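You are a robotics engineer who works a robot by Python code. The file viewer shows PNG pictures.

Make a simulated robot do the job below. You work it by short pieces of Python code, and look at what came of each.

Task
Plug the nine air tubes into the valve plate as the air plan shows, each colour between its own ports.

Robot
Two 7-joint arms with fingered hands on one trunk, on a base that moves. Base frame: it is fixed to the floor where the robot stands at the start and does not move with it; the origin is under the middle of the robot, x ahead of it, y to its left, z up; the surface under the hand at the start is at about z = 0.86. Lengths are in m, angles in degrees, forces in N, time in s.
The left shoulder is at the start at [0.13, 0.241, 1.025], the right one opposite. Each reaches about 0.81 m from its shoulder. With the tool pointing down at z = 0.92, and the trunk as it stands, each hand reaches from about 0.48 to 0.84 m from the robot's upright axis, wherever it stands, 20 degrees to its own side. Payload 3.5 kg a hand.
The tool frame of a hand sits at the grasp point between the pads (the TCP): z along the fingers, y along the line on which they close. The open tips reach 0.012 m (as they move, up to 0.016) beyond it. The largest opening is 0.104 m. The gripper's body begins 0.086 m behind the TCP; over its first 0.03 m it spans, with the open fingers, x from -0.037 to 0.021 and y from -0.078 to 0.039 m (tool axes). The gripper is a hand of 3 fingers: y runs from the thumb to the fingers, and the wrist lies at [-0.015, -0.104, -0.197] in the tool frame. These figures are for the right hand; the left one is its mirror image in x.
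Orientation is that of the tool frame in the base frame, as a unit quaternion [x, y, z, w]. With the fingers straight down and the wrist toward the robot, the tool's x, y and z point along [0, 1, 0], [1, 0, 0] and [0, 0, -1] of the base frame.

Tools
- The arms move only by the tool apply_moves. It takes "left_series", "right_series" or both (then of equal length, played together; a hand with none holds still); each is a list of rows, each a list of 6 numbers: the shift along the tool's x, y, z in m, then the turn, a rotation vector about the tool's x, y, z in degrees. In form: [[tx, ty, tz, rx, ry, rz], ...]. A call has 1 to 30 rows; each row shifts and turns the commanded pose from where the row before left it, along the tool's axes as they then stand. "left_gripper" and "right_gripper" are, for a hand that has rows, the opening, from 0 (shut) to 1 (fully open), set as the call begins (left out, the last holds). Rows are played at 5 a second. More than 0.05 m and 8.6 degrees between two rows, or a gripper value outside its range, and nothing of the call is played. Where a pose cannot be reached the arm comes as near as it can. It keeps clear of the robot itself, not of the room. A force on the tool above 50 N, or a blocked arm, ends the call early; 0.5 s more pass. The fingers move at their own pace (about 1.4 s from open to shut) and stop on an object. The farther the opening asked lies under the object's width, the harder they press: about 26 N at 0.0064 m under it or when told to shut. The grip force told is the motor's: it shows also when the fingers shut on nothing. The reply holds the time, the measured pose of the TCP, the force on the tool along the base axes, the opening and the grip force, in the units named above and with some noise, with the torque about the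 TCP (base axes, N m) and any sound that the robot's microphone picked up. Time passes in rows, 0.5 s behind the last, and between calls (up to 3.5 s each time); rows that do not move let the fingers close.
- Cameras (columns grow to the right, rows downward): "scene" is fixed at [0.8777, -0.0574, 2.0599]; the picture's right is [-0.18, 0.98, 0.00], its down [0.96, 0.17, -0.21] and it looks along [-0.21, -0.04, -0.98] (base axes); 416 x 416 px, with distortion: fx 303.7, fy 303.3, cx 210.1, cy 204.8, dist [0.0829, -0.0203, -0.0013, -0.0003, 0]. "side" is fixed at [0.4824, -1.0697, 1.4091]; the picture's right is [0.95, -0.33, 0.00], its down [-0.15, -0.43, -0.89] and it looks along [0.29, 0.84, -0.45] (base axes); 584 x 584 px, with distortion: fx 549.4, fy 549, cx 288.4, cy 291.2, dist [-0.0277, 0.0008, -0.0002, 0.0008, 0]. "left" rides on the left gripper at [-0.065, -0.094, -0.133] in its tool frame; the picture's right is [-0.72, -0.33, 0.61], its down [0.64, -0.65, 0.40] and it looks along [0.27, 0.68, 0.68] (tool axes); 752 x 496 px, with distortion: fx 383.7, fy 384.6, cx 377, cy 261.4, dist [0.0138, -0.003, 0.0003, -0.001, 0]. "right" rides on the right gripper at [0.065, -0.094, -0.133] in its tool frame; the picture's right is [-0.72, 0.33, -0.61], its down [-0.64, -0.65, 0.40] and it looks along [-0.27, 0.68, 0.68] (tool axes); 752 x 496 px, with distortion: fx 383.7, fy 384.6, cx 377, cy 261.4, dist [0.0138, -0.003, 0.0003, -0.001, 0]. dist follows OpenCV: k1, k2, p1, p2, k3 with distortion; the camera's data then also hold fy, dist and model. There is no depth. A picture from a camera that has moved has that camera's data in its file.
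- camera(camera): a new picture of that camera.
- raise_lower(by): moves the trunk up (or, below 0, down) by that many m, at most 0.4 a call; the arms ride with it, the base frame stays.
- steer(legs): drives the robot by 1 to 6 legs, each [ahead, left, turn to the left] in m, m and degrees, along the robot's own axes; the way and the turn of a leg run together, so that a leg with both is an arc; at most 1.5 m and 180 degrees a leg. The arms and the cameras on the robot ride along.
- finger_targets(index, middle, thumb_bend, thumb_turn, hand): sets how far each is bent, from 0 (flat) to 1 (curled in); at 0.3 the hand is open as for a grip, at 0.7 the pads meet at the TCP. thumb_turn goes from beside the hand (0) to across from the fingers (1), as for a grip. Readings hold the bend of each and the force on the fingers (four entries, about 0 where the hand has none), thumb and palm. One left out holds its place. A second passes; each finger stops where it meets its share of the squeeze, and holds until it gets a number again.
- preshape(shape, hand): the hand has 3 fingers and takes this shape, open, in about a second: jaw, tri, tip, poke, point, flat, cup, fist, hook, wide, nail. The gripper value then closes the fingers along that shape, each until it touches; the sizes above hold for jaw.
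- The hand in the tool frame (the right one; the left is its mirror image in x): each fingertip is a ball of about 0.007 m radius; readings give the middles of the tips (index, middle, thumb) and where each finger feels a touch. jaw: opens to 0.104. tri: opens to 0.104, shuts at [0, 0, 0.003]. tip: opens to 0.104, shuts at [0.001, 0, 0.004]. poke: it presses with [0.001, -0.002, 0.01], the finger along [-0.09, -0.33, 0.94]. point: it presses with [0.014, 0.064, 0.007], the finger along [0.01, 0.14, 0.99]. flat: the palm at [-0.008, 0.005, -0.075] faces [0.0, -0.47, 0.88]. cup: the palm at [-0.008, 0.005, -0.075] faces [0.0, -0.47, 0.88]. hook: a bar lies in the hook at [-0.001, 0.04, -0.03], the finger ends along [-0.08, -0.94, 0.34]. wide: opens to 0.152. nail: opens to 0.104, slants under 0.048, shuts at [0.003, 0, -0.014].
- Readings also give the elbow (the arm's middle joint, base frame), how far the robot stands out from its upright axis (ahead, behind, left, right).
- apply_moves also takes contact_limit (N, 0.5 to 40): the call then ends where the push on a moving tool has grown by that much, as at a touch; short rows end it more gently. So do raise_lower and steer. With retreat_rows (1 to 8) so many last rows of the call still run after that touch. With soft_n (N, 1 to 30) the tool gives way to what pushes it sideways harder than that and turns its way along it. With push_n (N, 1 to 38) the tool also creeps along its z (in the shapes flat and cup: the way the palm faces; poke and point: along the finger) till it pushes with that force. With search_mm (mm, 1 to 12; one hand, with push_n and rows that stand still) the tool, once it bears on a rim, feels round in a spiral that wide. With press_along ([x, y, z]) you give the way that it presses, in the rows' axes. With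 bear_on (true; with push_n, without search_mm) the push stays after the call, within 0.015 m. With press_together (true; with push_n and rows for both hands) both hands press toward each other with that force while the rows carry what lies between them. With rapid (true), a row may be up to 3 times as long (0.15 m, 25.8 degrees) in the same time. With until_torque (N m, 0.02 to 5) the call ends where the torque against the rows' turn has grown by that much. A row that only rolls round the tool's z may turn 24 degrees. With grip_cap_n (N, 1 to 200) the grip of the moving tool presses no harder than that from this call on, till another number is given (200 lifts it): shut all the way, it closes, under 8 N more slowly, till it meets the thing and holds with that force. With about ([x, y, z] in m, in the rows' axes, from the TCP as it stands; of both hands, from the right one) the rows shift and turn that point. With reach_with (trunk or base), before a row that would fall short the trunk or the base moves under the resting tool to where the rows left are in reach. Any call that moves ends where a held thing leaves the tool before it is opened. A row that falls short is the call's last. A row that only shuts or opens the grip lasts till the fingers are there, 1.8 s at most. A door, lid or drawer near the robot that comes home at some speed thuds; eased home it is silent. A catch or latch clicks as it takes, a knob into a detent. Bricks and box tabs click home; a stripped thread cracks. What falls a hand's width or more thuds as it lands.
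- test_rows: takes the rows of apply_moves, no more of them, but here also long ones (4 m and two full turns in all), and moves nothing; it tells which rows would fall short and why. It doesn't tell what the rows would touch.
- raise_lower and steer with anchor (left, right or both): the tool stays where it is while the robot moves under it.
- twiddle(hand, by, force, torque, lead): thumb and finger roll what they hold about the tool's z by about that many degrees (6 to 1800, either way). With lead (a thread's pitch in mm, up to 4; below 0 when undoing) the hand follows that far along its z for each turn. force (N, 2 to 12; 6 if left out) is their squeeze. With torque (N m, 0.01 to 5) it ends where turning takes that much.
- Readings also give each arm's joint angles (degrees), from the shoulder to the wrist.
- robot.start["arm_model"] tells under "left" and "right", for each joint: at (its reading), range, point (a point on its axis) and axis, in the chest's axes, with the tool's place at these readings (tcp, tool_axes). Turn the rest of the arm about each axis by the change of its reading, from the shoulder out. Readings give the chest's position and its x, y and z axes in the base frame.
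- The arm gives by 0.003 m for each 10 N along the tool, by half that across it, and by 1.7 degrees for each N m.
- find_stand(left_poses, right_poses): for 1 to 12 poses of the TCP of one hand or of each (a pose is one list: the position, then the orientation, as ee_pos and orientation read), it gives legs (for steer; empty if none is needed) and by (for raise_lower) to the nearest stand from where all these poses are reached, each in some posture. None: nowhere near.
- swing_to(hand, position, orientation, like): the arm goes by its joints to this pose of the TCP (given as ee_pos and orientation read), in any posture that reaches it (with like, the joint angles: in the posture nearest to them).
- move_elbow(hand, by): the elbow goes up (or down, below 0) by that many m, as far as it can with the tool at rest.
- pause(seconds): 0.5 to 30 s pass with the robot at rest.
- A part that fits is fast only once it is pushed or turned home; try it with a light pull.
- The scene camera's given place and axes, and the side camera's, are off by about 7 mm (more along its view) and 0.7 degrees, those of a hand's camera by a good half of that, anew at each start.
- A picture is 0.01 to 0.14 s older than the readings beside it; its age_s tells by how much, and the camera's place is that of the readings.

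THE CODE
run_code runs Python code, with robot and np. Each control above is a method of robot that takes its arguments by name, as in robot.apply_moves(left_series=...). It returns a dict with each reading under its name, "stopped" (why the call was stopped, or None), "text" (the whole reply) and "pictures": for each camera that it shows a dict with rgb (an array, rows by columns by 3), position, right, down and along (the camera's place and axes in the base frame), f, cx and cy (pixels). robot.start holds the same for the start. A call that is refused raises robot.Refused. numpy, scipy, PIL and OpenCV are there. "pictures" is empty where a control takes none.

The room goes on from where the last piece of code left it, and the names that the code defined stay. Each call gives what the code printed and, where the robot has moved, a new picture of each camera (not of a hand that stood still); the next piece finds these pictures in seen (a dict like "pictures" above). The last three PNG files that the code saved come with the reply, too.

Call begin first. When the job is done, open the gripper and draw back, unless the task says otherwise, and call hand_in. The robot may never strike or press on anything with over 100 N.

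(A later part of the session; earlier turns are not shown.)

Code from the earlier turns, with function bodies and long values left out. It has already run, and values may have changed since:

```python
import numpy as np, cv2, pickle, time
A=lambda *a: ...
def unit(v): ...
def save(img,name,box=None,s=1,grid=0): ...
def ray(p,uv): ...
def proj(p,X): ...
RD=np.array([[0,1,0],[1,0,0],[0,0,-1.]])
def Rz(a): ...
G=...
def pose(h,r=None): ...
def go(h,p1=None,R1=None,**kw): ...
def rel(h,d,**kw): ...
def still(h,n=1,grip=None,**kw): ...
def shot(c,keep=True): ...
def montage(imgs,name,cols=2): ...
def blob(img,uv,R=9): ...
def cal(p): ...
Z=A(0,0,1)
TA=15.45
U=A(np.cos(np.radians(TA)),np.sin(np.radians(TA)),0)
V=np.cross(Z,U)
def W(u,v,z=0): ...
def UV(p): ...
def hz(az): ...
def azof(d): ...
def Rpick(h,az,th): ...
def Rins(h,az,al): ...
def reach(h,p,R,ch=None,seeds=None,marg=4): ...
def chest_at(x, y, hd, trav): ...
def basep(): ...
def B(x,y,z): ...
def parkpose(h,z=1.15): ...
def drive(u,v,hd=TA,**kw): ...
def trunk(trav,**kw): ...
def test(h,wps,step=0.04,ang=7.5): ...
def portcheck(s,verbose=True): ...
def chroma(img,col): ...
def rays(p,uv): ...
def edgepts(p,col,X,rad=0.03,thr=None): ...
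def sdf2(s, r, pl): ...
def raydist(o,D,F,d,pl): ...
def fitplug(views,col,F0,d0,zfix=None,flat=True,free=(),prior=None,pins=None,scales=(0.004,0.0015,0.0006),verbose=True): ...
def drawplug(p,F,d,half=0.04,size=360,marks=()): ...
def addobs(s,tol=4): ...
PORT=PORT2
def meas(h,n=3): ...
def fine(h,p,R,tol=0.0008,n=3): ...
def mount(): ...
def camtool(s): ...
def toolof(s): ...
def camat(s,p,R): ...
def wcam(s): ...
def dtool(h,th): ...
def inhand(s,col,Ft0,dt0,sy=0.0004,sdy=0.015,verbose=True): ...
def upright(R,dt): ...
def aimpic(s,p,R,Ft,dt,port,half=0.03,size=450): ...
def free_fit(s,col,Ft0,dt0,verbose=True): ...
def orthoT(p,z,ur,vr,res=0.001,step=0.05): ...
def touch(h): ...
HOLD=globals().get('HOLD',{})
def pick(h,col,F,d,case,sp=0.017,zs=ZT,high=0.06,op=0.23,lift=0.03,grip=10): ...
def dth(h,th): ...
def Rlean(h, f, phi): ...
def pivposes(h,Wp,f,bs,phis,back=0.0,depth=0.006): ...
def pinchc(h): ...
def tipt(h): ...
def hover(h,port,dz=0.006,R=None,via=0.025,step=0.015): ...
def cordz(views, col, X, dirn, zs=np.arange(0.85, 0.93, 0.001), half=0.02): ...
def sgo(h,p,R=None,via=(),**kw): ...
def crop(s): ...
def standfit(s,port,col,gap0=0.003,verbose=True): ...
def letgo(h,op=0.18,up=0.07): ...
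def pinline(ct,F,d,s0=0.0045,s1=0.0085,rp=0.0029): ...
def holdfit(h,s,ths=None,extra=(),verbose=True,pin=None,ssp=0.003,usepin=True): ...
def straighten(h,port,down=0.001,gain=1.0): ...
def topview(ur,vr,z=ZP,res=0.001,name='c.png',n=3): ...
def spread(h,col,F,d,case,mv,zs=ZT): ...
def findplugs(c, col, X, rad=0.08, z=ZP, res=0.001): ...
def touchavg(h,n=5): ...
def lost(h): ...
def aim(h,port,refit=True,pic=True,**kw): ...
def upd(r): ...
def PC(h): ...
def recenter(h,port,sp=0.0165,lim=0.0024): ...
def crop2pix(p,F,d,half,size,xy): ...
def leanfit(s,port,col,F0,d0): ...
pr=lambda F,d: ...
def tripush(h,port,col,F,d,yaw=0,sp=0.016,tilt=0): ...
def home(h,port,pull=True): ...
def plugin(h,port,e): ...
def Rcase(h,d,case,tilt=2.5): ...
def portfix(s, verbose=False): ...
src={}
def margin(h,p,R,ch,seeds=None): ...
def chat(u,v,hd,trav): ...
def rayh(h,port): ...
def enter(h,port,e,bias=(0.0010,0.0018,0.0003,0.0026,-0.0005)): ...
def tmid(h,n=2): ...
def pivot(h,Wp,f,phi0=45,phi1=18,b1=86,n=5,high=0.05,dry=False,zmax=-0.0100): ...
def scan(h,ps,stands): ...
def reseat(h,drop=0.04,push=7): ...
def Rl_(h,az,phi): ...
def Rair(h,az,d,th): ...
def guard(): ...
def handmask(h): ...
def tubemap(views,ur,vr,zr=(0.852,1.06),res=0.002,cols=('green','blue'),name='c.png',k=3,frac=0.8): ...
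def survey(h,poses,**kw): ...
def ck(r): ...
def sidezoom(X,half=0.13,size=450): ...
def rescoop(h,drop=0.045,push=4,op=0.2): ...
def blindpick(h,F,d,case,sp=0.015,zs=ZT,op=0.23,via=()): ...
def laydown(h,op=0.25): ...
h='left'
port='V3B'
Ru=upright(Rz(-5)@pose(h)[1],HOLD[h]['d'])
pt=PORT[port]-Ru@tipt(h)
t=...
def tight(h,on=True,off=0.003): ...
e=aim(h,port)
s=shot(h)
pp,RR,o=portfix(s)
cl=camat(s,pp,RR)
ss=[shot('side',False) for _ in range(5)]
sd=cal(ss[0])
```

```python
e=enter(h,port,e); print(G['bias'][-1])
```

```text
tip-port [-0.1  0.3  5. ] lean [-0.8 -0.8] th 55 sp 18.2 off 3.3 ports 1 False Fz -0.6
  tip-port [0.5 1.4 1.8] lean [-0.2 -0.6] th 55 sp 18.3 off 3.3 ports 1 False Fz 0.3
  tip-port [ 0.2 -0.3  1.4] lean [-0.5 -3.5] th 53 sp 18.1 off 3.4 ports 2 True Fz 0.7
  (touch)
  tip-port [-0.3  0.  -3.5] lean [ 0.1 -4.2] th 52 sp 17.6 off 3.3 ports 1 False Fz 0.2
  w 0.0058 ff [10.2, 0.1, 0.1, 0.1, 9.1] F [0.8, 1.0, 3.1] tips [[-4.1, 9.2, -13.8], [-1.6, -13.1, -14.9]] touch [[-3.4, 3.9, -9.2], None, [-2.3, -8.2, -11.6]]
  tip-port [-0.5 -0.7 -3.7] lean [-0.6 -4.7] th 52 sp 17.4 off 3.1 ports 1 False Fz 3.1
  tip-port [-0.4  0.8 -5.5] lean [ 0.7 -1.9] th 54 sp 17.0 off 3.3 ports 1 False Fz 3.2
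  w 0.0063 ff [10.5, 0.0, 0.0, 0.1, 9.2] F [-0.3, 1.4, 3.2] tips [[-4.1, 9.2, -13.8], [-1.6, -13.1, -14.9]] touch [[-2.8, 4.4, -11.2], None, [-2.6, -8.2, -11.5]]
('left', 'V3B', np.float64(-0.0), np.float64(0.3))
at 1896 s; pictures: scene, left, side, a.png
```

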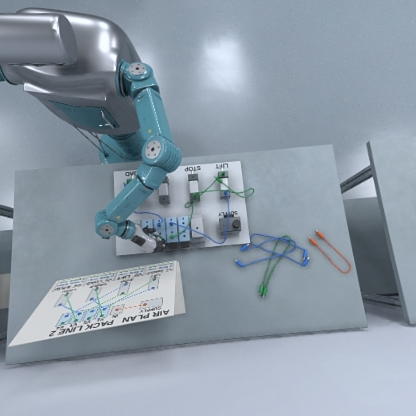

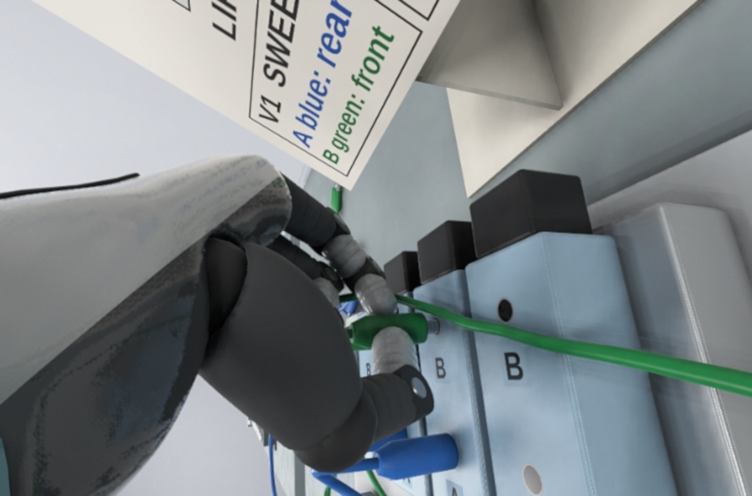

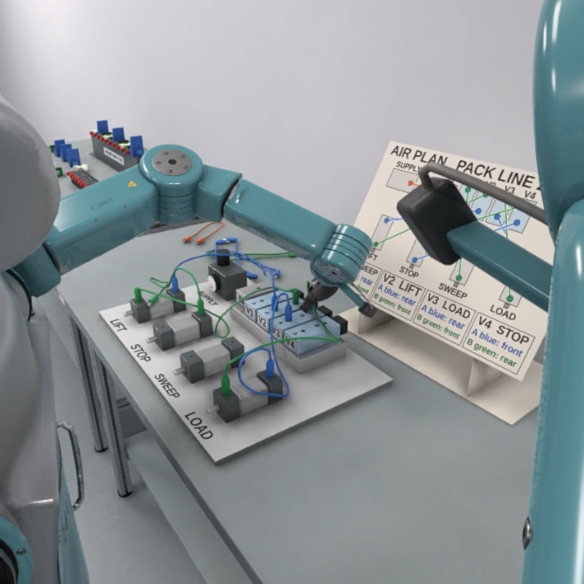

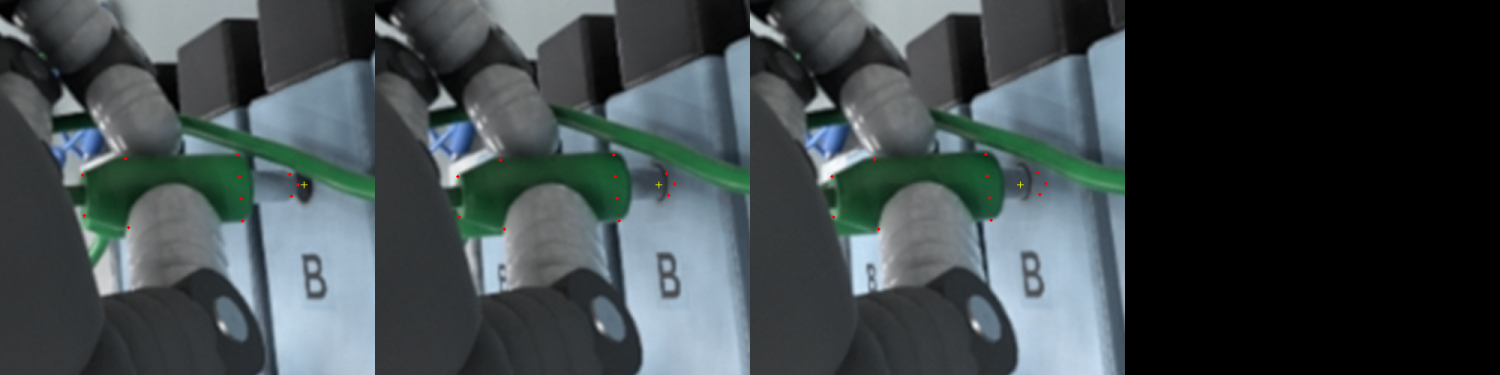

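```python
home(h,port)
```

```text
>> heard: snap
  F[-0.9, 0.8, 8.0] gap 4.8 lean [0. 2.] sp 16.5 off 3.4
  F[-1.2, 0.0, 9.8] gap 4.1 lean [-0.  5.] sp 16.2 off 3.4
  F[-0.9, -1.3, 11.5] gap 4.1 lean [-1.  5.] sp 16.1 off 3.4
  F[-1.3, -3.8, 9.7] gap 0.1 lean [-0.  5.] sp 16.2 off 3.5
  pull [-0.3, -4.3, -3.2]  standing: gap 1.2 mm xy [ 0.6 -0.4] lean [2.5 1. ]
at 1908 s; pictures: scene, left, side, b.png
```

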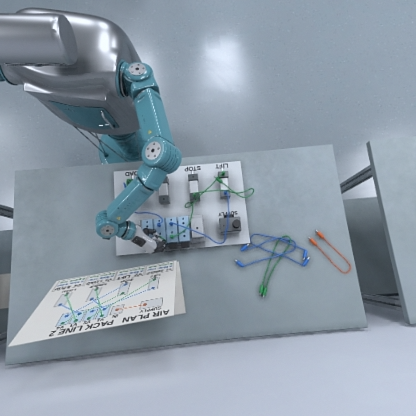

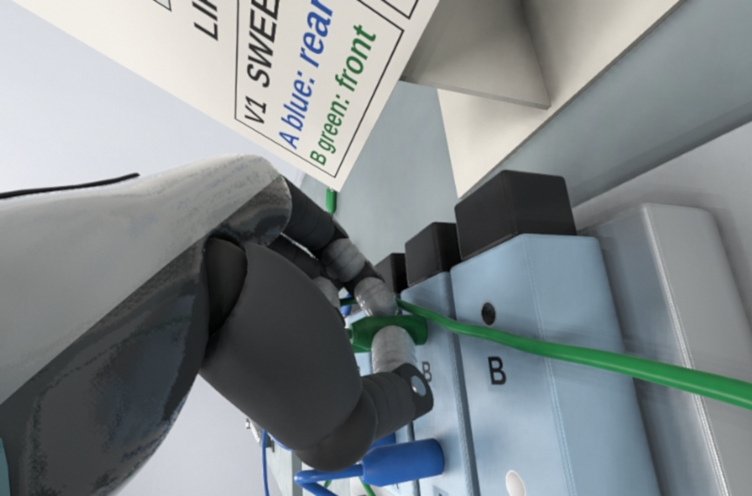

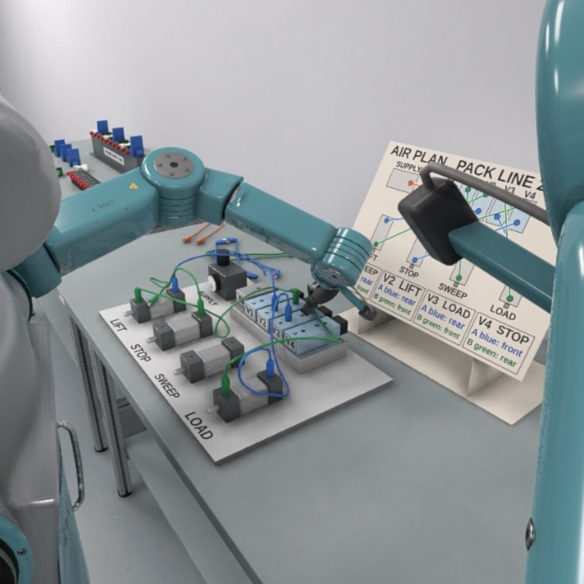

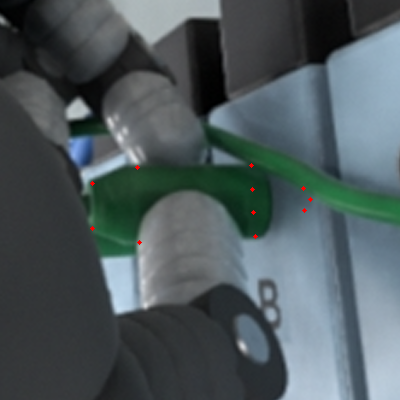

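```python
def letgo(h,op=0.27,back=0.05,up=0.04):
    tight(h,False); fl=A(G['st'][h+'_force'])*A(1,1,0)
    if np.linalg.norm(fl)>3: rel(h,fl*0.00012,step=0.002)
    still(h,3,grip=op); z=pose(h)[1][:,2]; dirn=unit(-z+Z*0.6)
    ck(rel(h,dirn*0.025,step=0.006,contact_limit=2.5)); ck(rel(h,dirn*(back-0.025)+Z*up,step=0.012,contact_limit=2.5)); touch(h); HOLD.pop(h,None)
letgo(h)
a=[shot(h)['rgb']]
ck(sgo(h,W(0.62,-0.50,1.13),Rl_(h,-100,5),step=0.015,contact_limit=2.5))
VW=survey(h,[(0.56,-0.48,1.12,-60,0),(0.55,-0.40,1.12,-100,0),(0.64,-0.38,1.14,-100,0)])
montage(a+[c['rgb'] for c in VW[:3]],'a.png',2)
topview((0.36,0.9),(-0.8,-0.1),res=0.0008,name='c.png');
```

```text
w 0.0291 ff [0.1, 0.0, 0.0, 0.0, 0.0] F [-0.1, 0.5, 0.5] tips [[-2.3, 21.6, -13.4], [-1.6, -21.6, -14.9]] touch None
at 1927 s; pictures: scene, left, side, a.png, c.png
```

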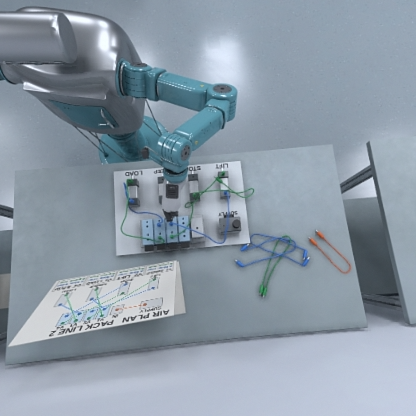

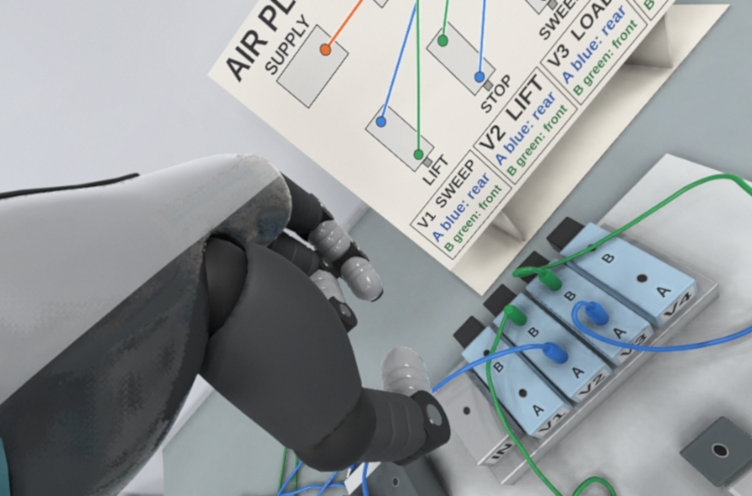

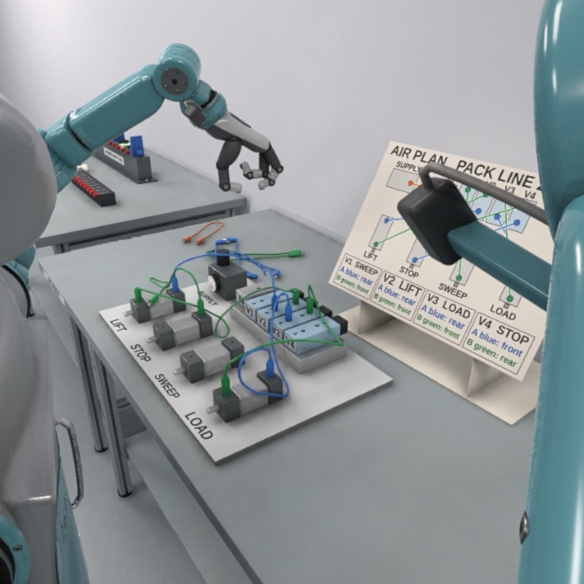

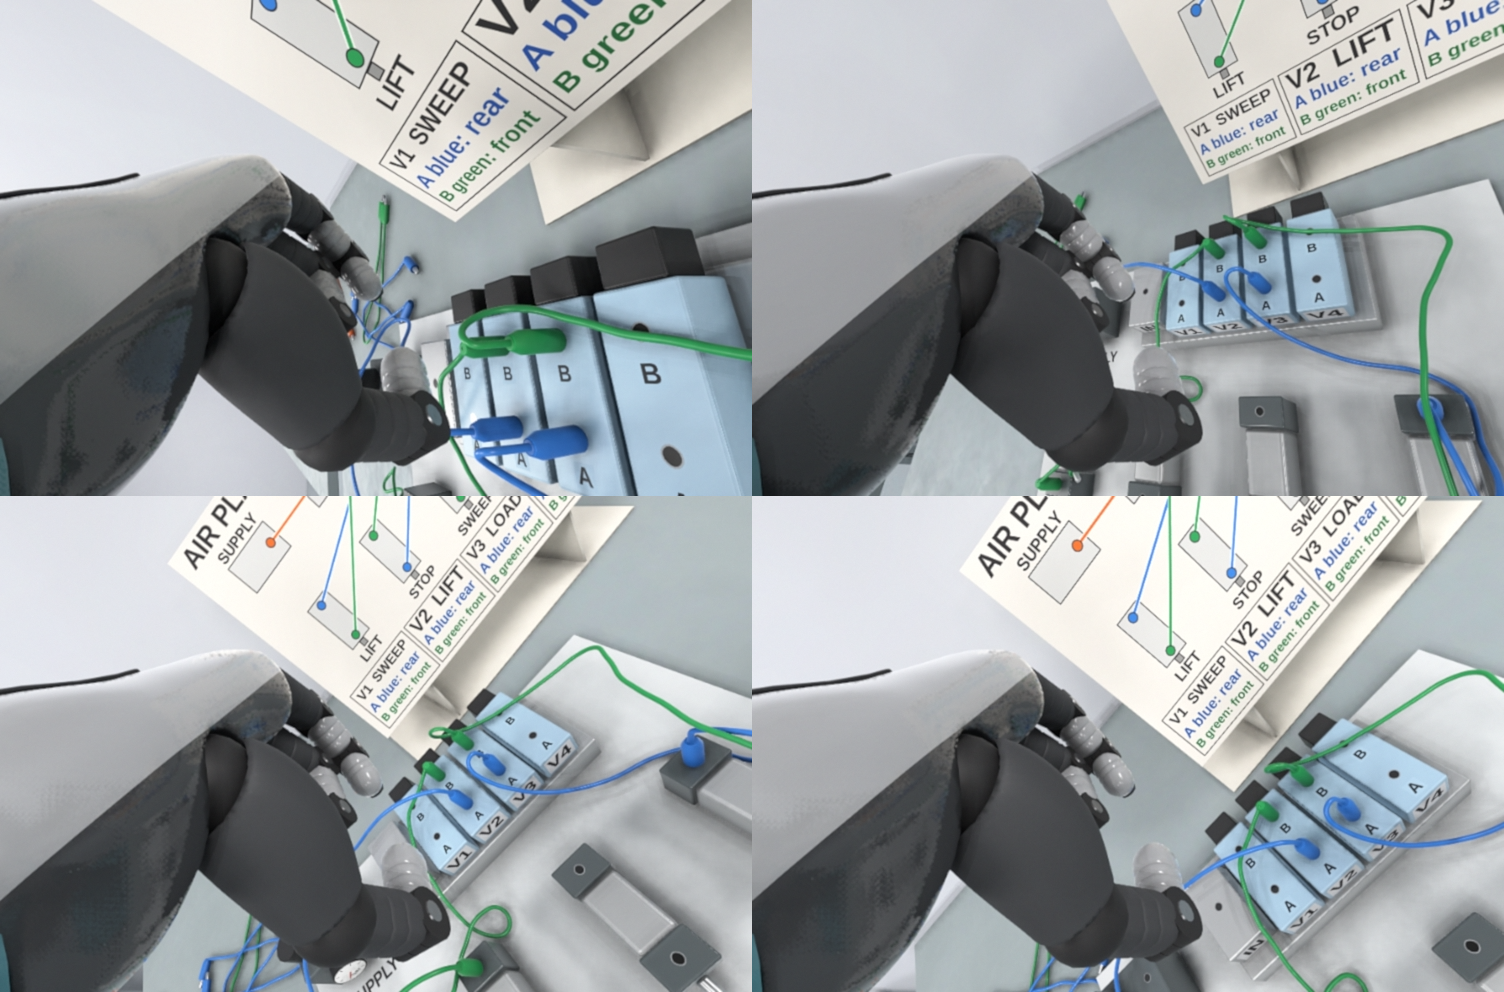

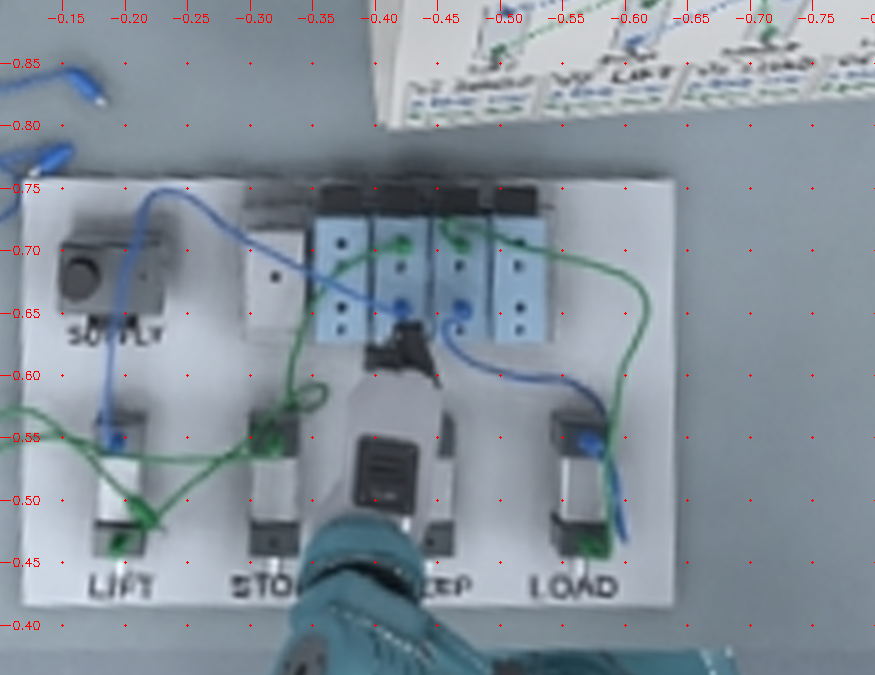

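```python
R=Rl_(h,180,0); print(test(h,[(W(0.66,-0.555,1.0),R),(W(0.66,-0.555,0.912),R),(W(0.765,-0.55,0.912),R)])[:300])
sgo(h,W(0.655,-0.555,1.02),R,step=0.025); upd(robot.preshape(shape='poke',hand=h)); print(G['st']['left_fingertips'])
ck(sgo(h,W(0.655,-0.555,0.915),R,step=0.01,contact_limit=2.5)); a=[sidezoom(PORT['V4B'],0.1)]
r=sgo(h,W(0.765,-0.55,0.915),R,step=0.006,contact_limit=2.0); print(UV(pose(h)[0])); touch(h); upd(robot.pause(seconds=2)); a.append(sidezoom(PORT['V4B'],0.1))
ck(rel(h,-U*0.06,step=0.01,contact_limit=2.5)); ck(rel(h,A(0,0,0.10)-U*0.02,step=0.015,contact_limit=2.5)); a.append(sidezoom(PORT['V4B'],0.1))
upd(robot.preshape(shape='nail',hand=h)); still(h,1,grip=0.23)
sgo(h,W(0.64,-0.40,1.12),Rl_(h,-100,0),step=0.025); montage(a,'a.png',3)
topview((0.36,0.9),(-0.8,-0.1),res=0.0008,name='c.png');
```

```text
every row is in reach
left fingertips at the last pose, as now bent (base frame): [[0.888, -0.349, 0.927], [0.892, -0.321, 0.96], [0.877, -0.306, 0.928]]
[[-0.0016, 0.0065, 0.0046], [0.0087, -0.0028, -0.0419], [-0.0114, 0.0005, -0.0369]]
  (touch)
[ 0.755  -0.5515  0.9165]
  w 0.0 ff [0.0, 0.0, 0.1, 0.0, 0.0] F [-1.4, -1.4, -0.5] tips [[-2.1, 2.0, 4.2], [-6.7, -2.8, -40.7]] touch None
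at 1957 s; pictures: scene, left, side, a.png, c.png
```

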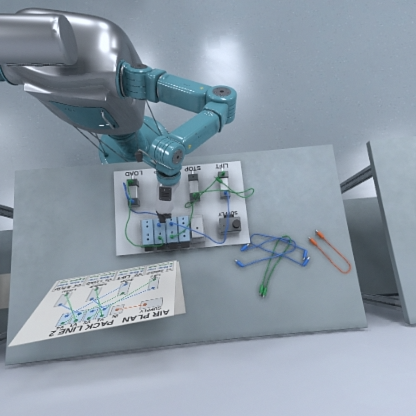

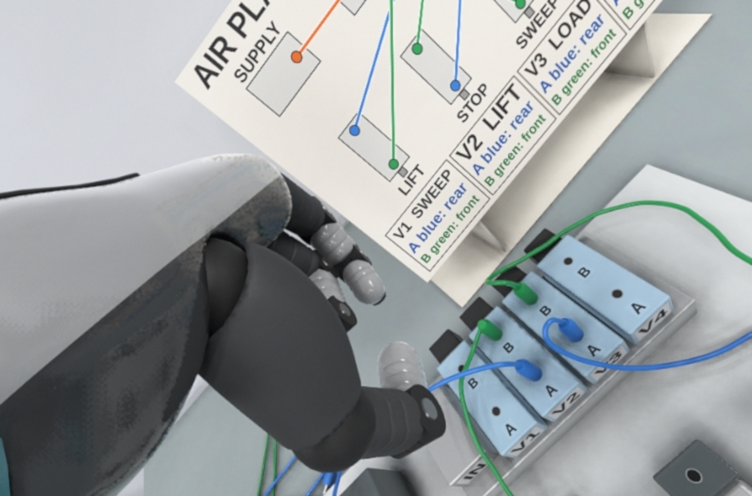

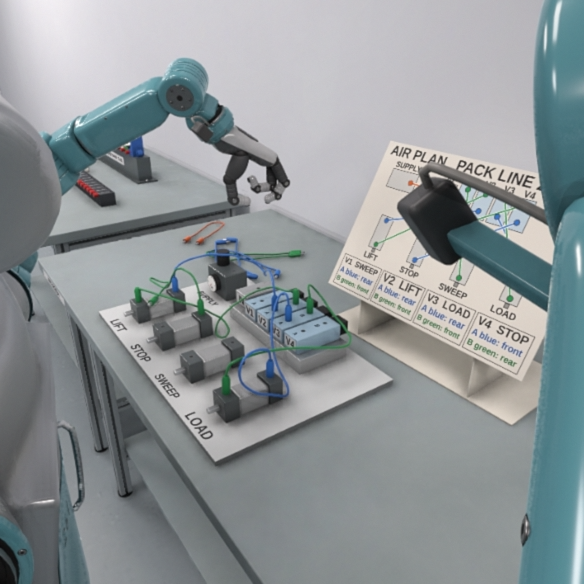

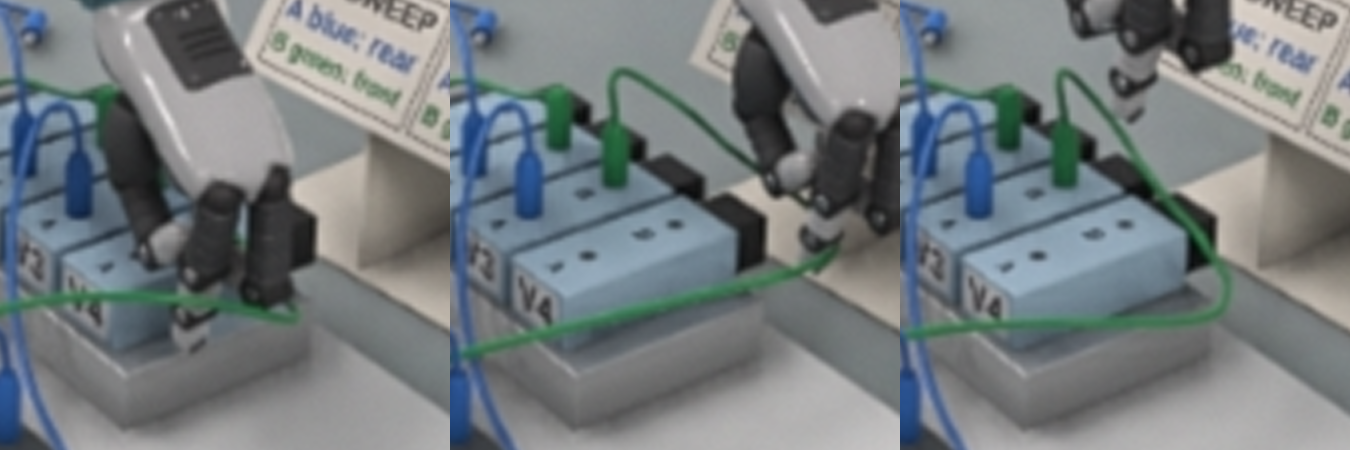

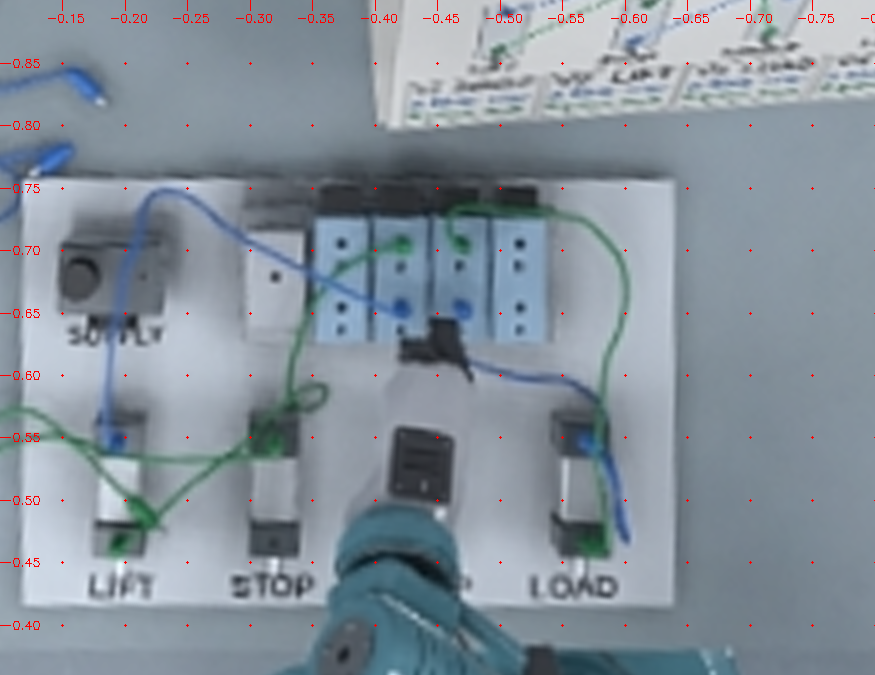

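```python
sgo(h,B(0.52,0.30,1.14),Rz(TA-12)@RD,step=0.03)
drive(0.0,-0.36); trunk(0.28); print(UV(pose('right')[0]))
VW=survey(h,[(0.56,-0.02,1.06,-100,0),(0.52,0.02,1.03,-130,0),(0.60,-0.04,1.04,-150,0),(0.52,-0.08,1.08,-75,0),(0.62,0.0,1.02,-180,0)])
montage([cv2.resize(c['rgb'],(564,372)) for c in VW[:-1]],'a.png',3)
TM=tubemap(VW[:-1],(0.44,0.64),(-0.34,-0.04),zr=(0.852,1.0),res=0.0015,frac=0.9)
```

```text
base [ 0.0016 -0.3576] 15.5
[ 0.4009 -0.7382  1.249 ]
left hand would fall short: row 14 (row 14: the arm is stretched; short by 0.01 m and 7.0 degrees; the last pose is in reach with the trunk moved by -0.15 m; with reach_with the robot looks for a place from which the rows are in reach)
left fingertips at the last pose, as now bent (base frame): [[0.599, 0.148, 1.034], [0.604, 0.172, 1.067], [0.588, 0.185, 1.035]]
Traceback (most recent call last):
  File "code175", line 3, in <module>
    VW=survey(h,[(0.56,-0.02,1.06,-100,0),(0.52,0.02,1.03,-130,0),(0.60,-0.04,1.04,-150,0),(0.52,-0.08,1.08,-75,0),(0.62,0.0,1.02,-180,0)])
  File "code150", line 8, in survey
    sgo(h,W(u,v,z),Rl_(h,az,ph),step=0.03); still(h,1); VW.append(wcam(shot(h)))
    ~~~^^^^^^^^^^^^^^^^^^^^^^^^^^^^^^^^^^^
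RuntimeError: reach
at 1971 s; pictures: scene, right, left, side
```

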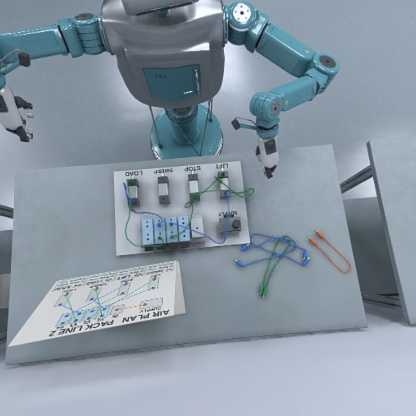

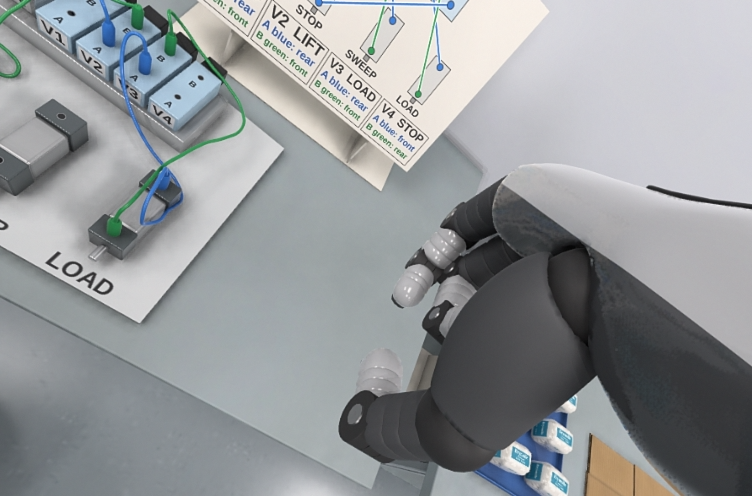

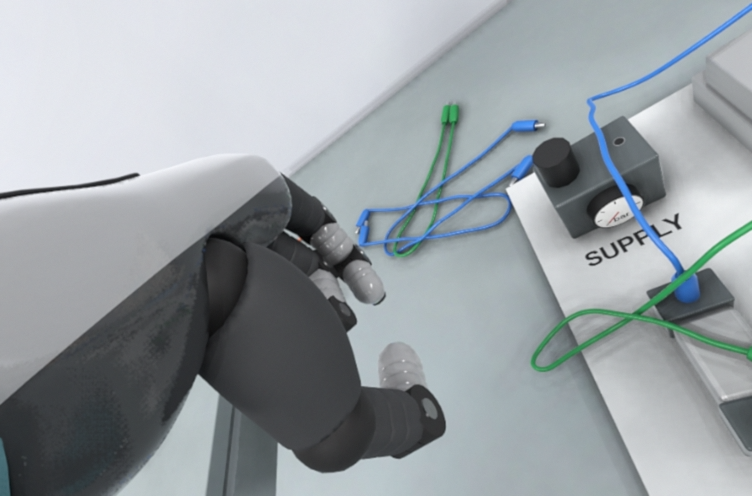

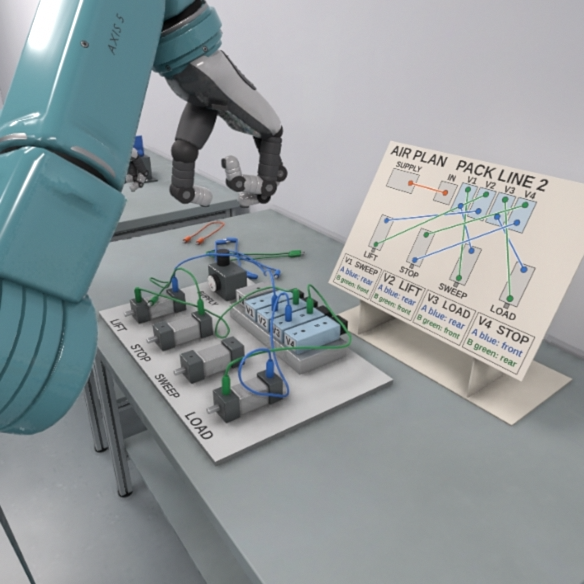

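```python
VW=survey(h,[(0.52,-0.06,1.05,-80,0),(0.54,-0.02,1.03,-110,0),(0.58,-0.06,1.04,-145,0),(0.52,0.02,1.0,-125,0),(0.50,-0.10,1.07,-60,0)])
montage([cv2.resize(c['rgb'],(564,372)) for c in VW[:-1]],'a.png',3)
TM=tubemap(VW,(0.44,0.64),(-0.34,-0.04),zr=(0.852,1.0),res=0.0015,frac=0.8)
```

```text
at 1981 s; pictures: scene, left, side, a.png, c.png
```

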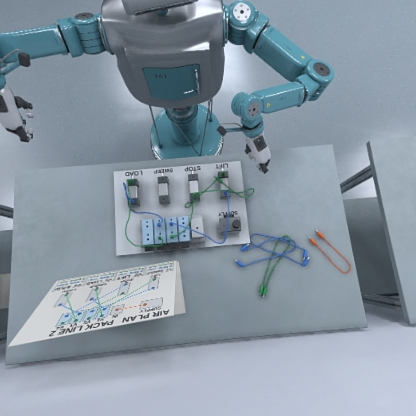

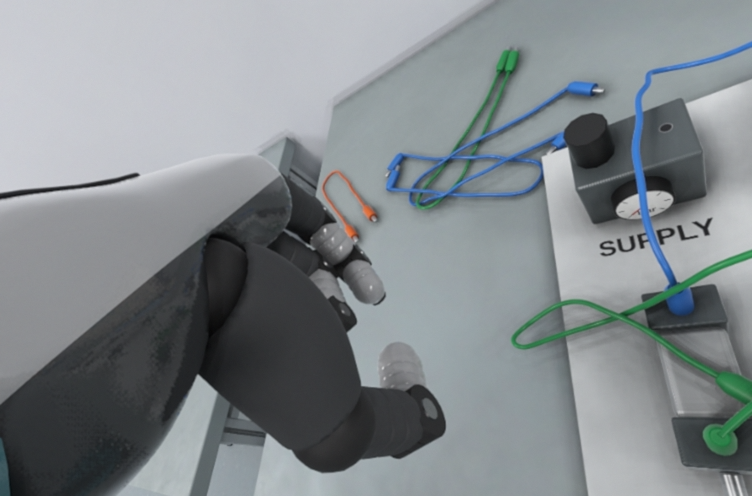

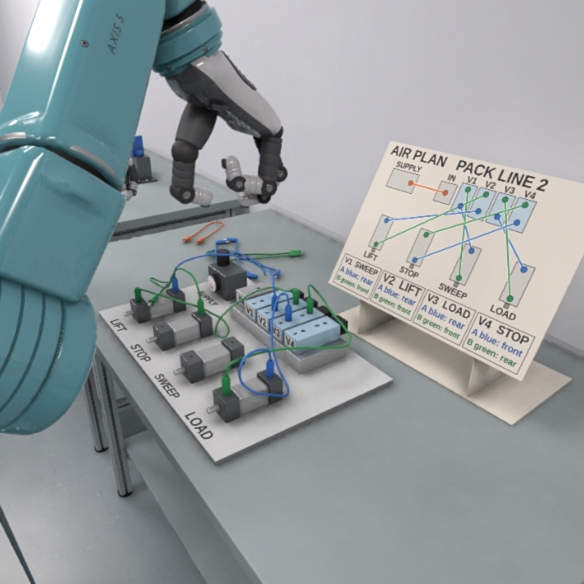

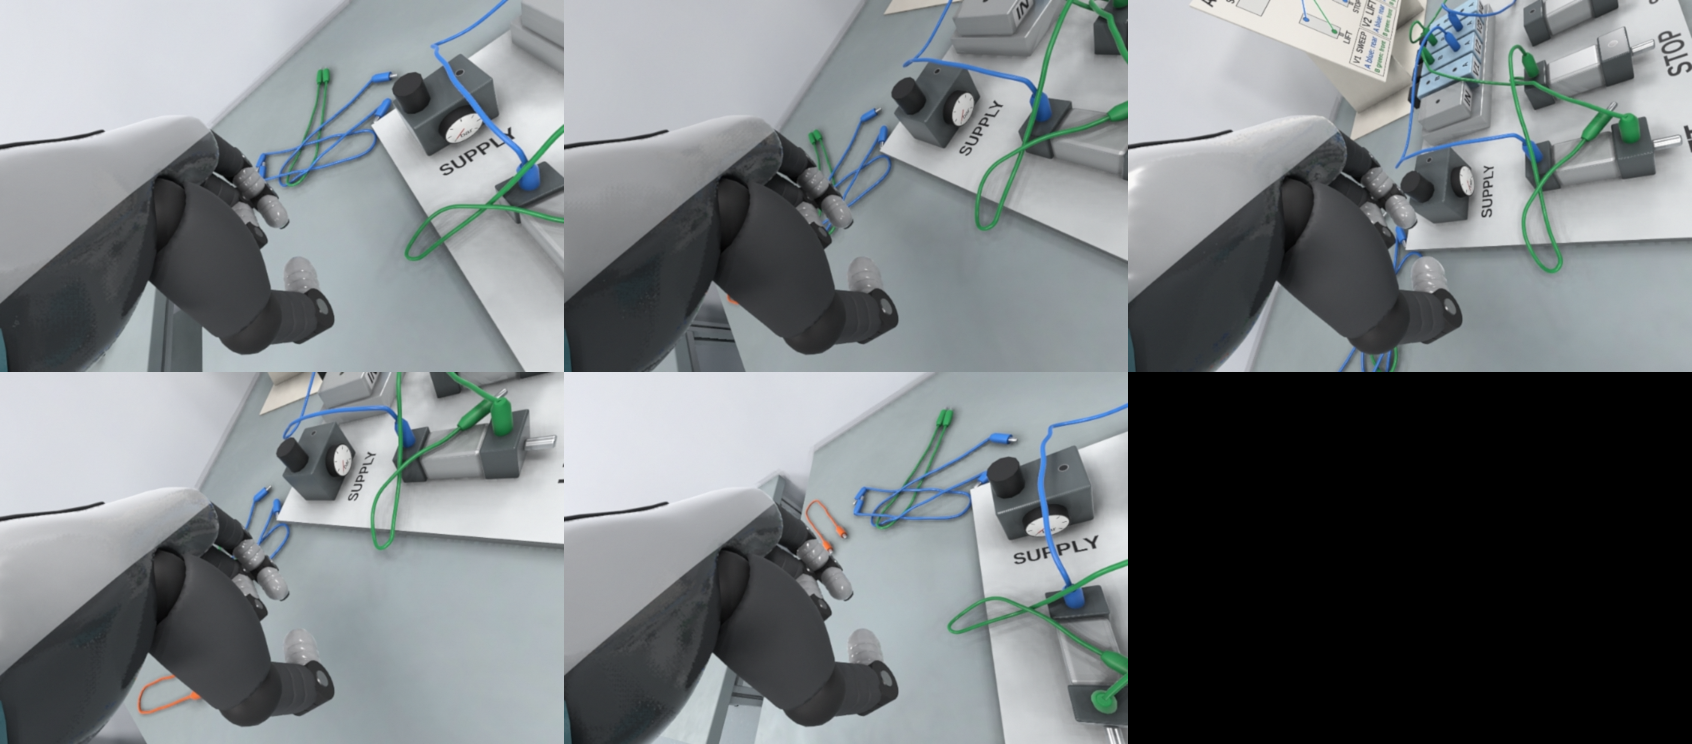

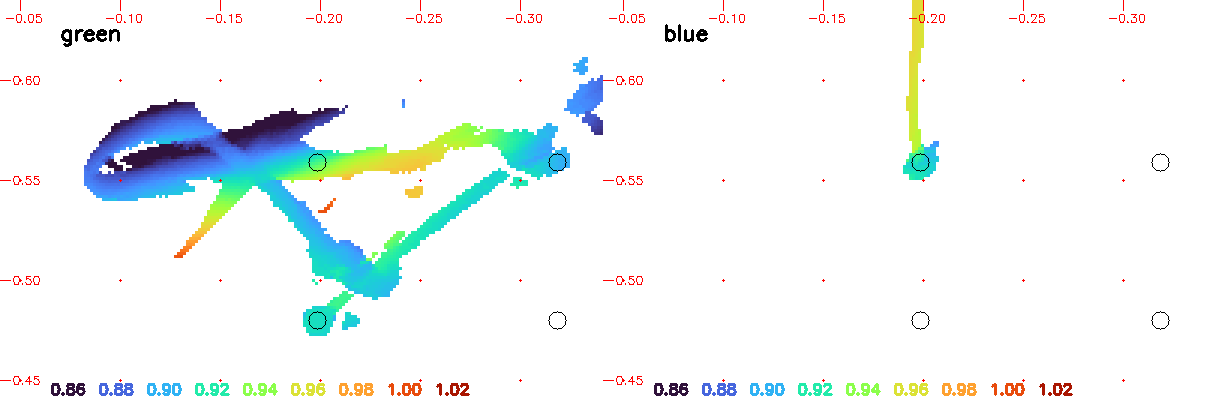

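```python
R=Rl_(h,-90,0); sgo(h,W(0.56,-0.10,0.99),R,step=0.02); upd(robot.preshape(shape='poke',hand=h))
tp=A(-0.002,0.002,0.0045); X=W(0.560,-0.106,0)
p=X-R@tp; p[2]=0.915; ck(go(h,p,R,step=0.012,contact_limit=2.5)); a=[shot(h)['rgb']]
p[2]=0.866; ck(go(h,p,R,step=0.006,contact_limit=2.5)); a.append(shot(h)['rgb'])
r=go(h,p+V*0.05+U*0.01,R,step=0.006,contact_limit=2.5); touch(h); a.append(shot(h)['rgb'])
montage(a,'a.png',2)
topview((0.36,0.9),(-0.5,0.2),res=0.0008,name='c.png');
```

```text
w 0.0001 ff [0.0, 0.0, 0.0, 0.0, 0.0] F [0.0, -0.3, 0.0] tips [[-1.5, -0.5, 2.0], [-5.9, -2.9, -40.6]] touch None
at 1994 s; pictures: scene, left, side, a.png, c.png
```

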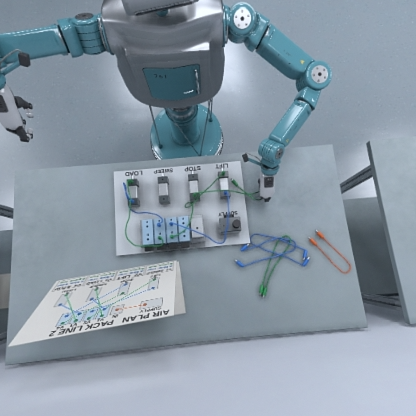

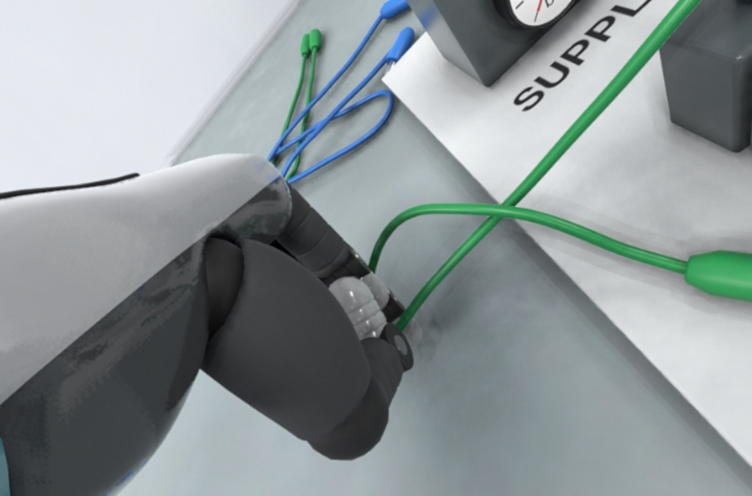

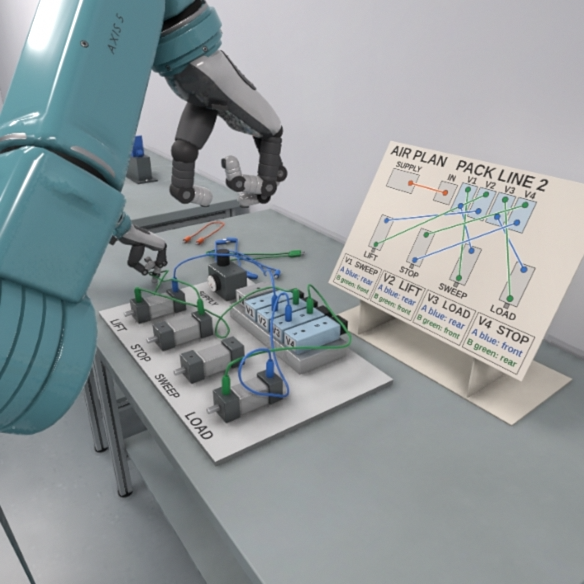

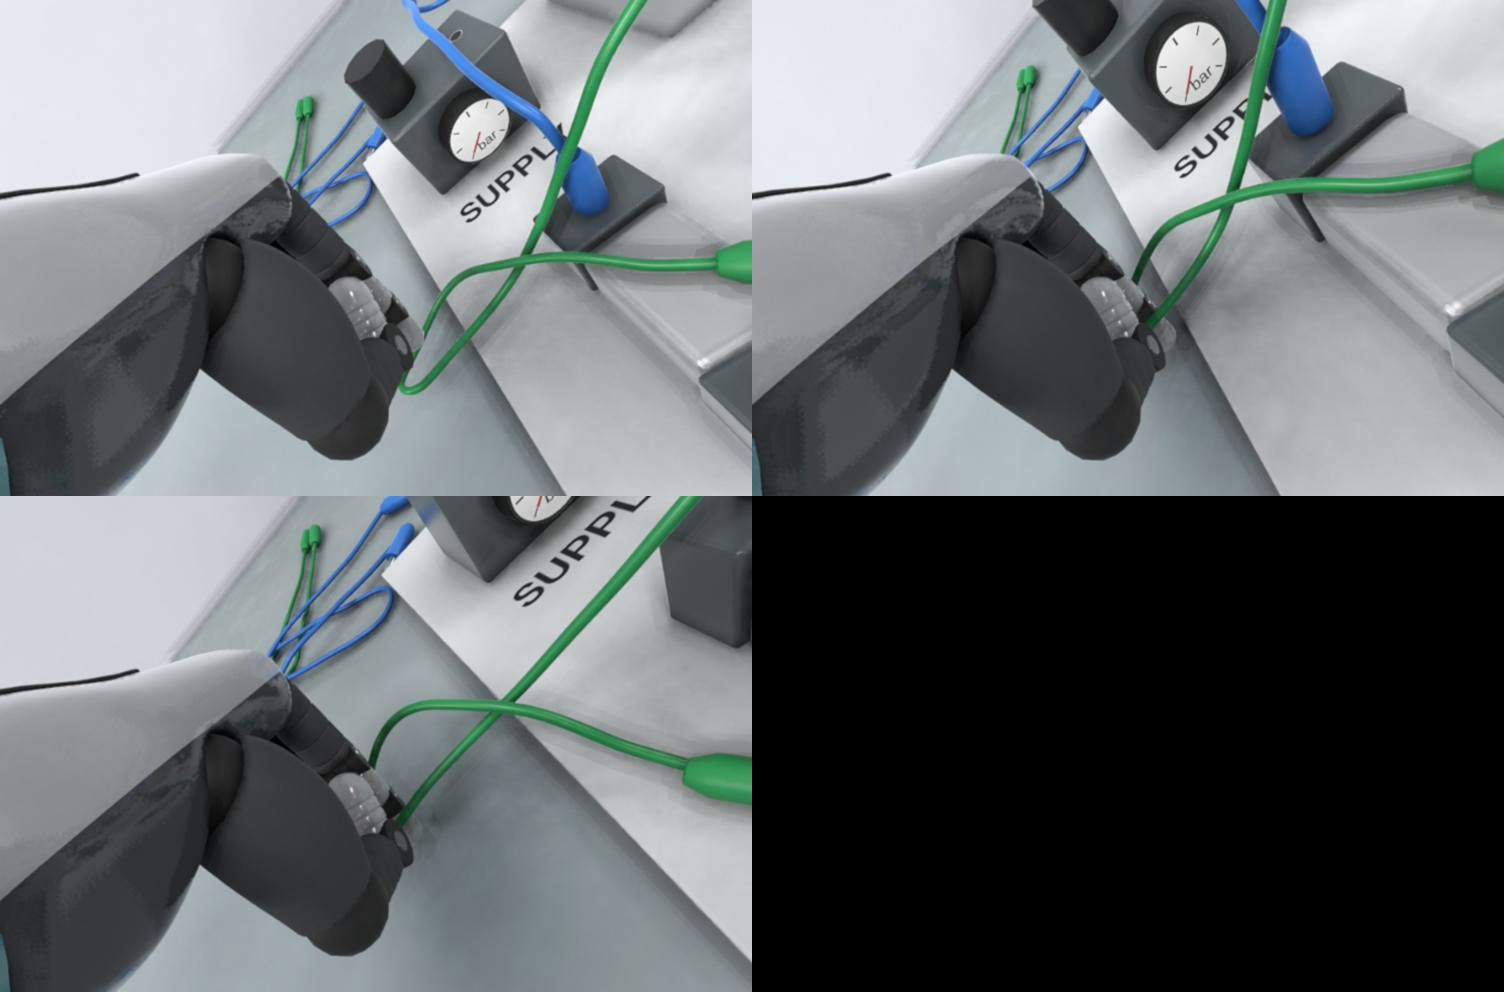

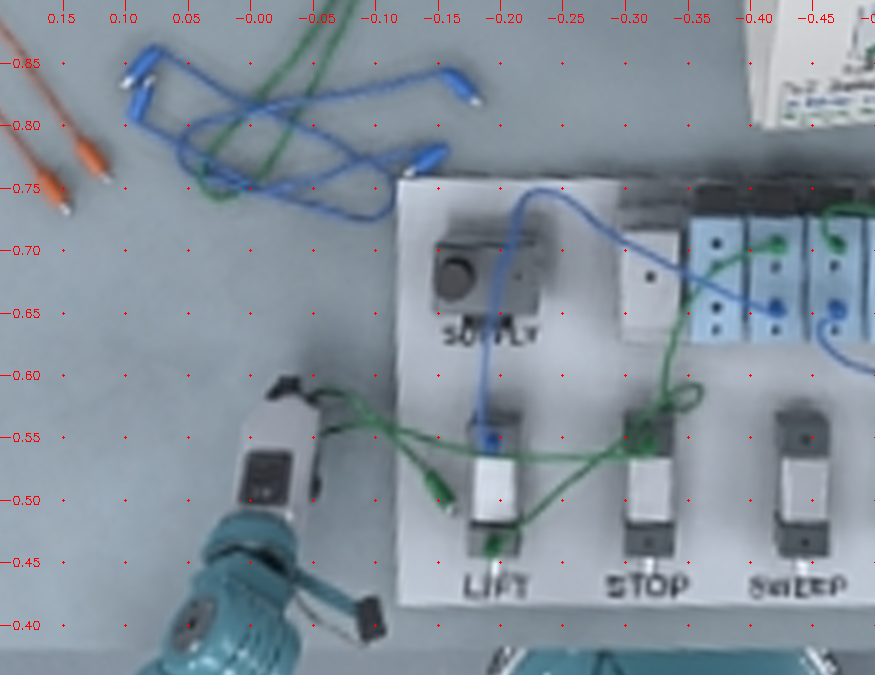

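```python
print(h, UV(pose('left')[0]), UV(pose('right')[0]))
s=shot('left')
sc=robot.camera(camera='scene'); sd=robot.camera(camera='side')
from PIL import Image
Image.fromarray(sc['pictures']['scene']['rgb']).resize((1040,1040),Image.LANCZOS).save('sc.png')
Image.fromarray(sd['pictures']['side']['rgb']).resize((1168,1168),Image.LANCZOS).save('sd.png')
Image.fromarray(s['rgb']).resize((1128,744),Image.LANCZOS).save('lf.png')
```

```text
left [ 0.5675 -0.0519  0.8678] [ 0.4014 -0.7372  1.2489]
at 1994 s; pictures: sc.png, sd.png, lf.png
```

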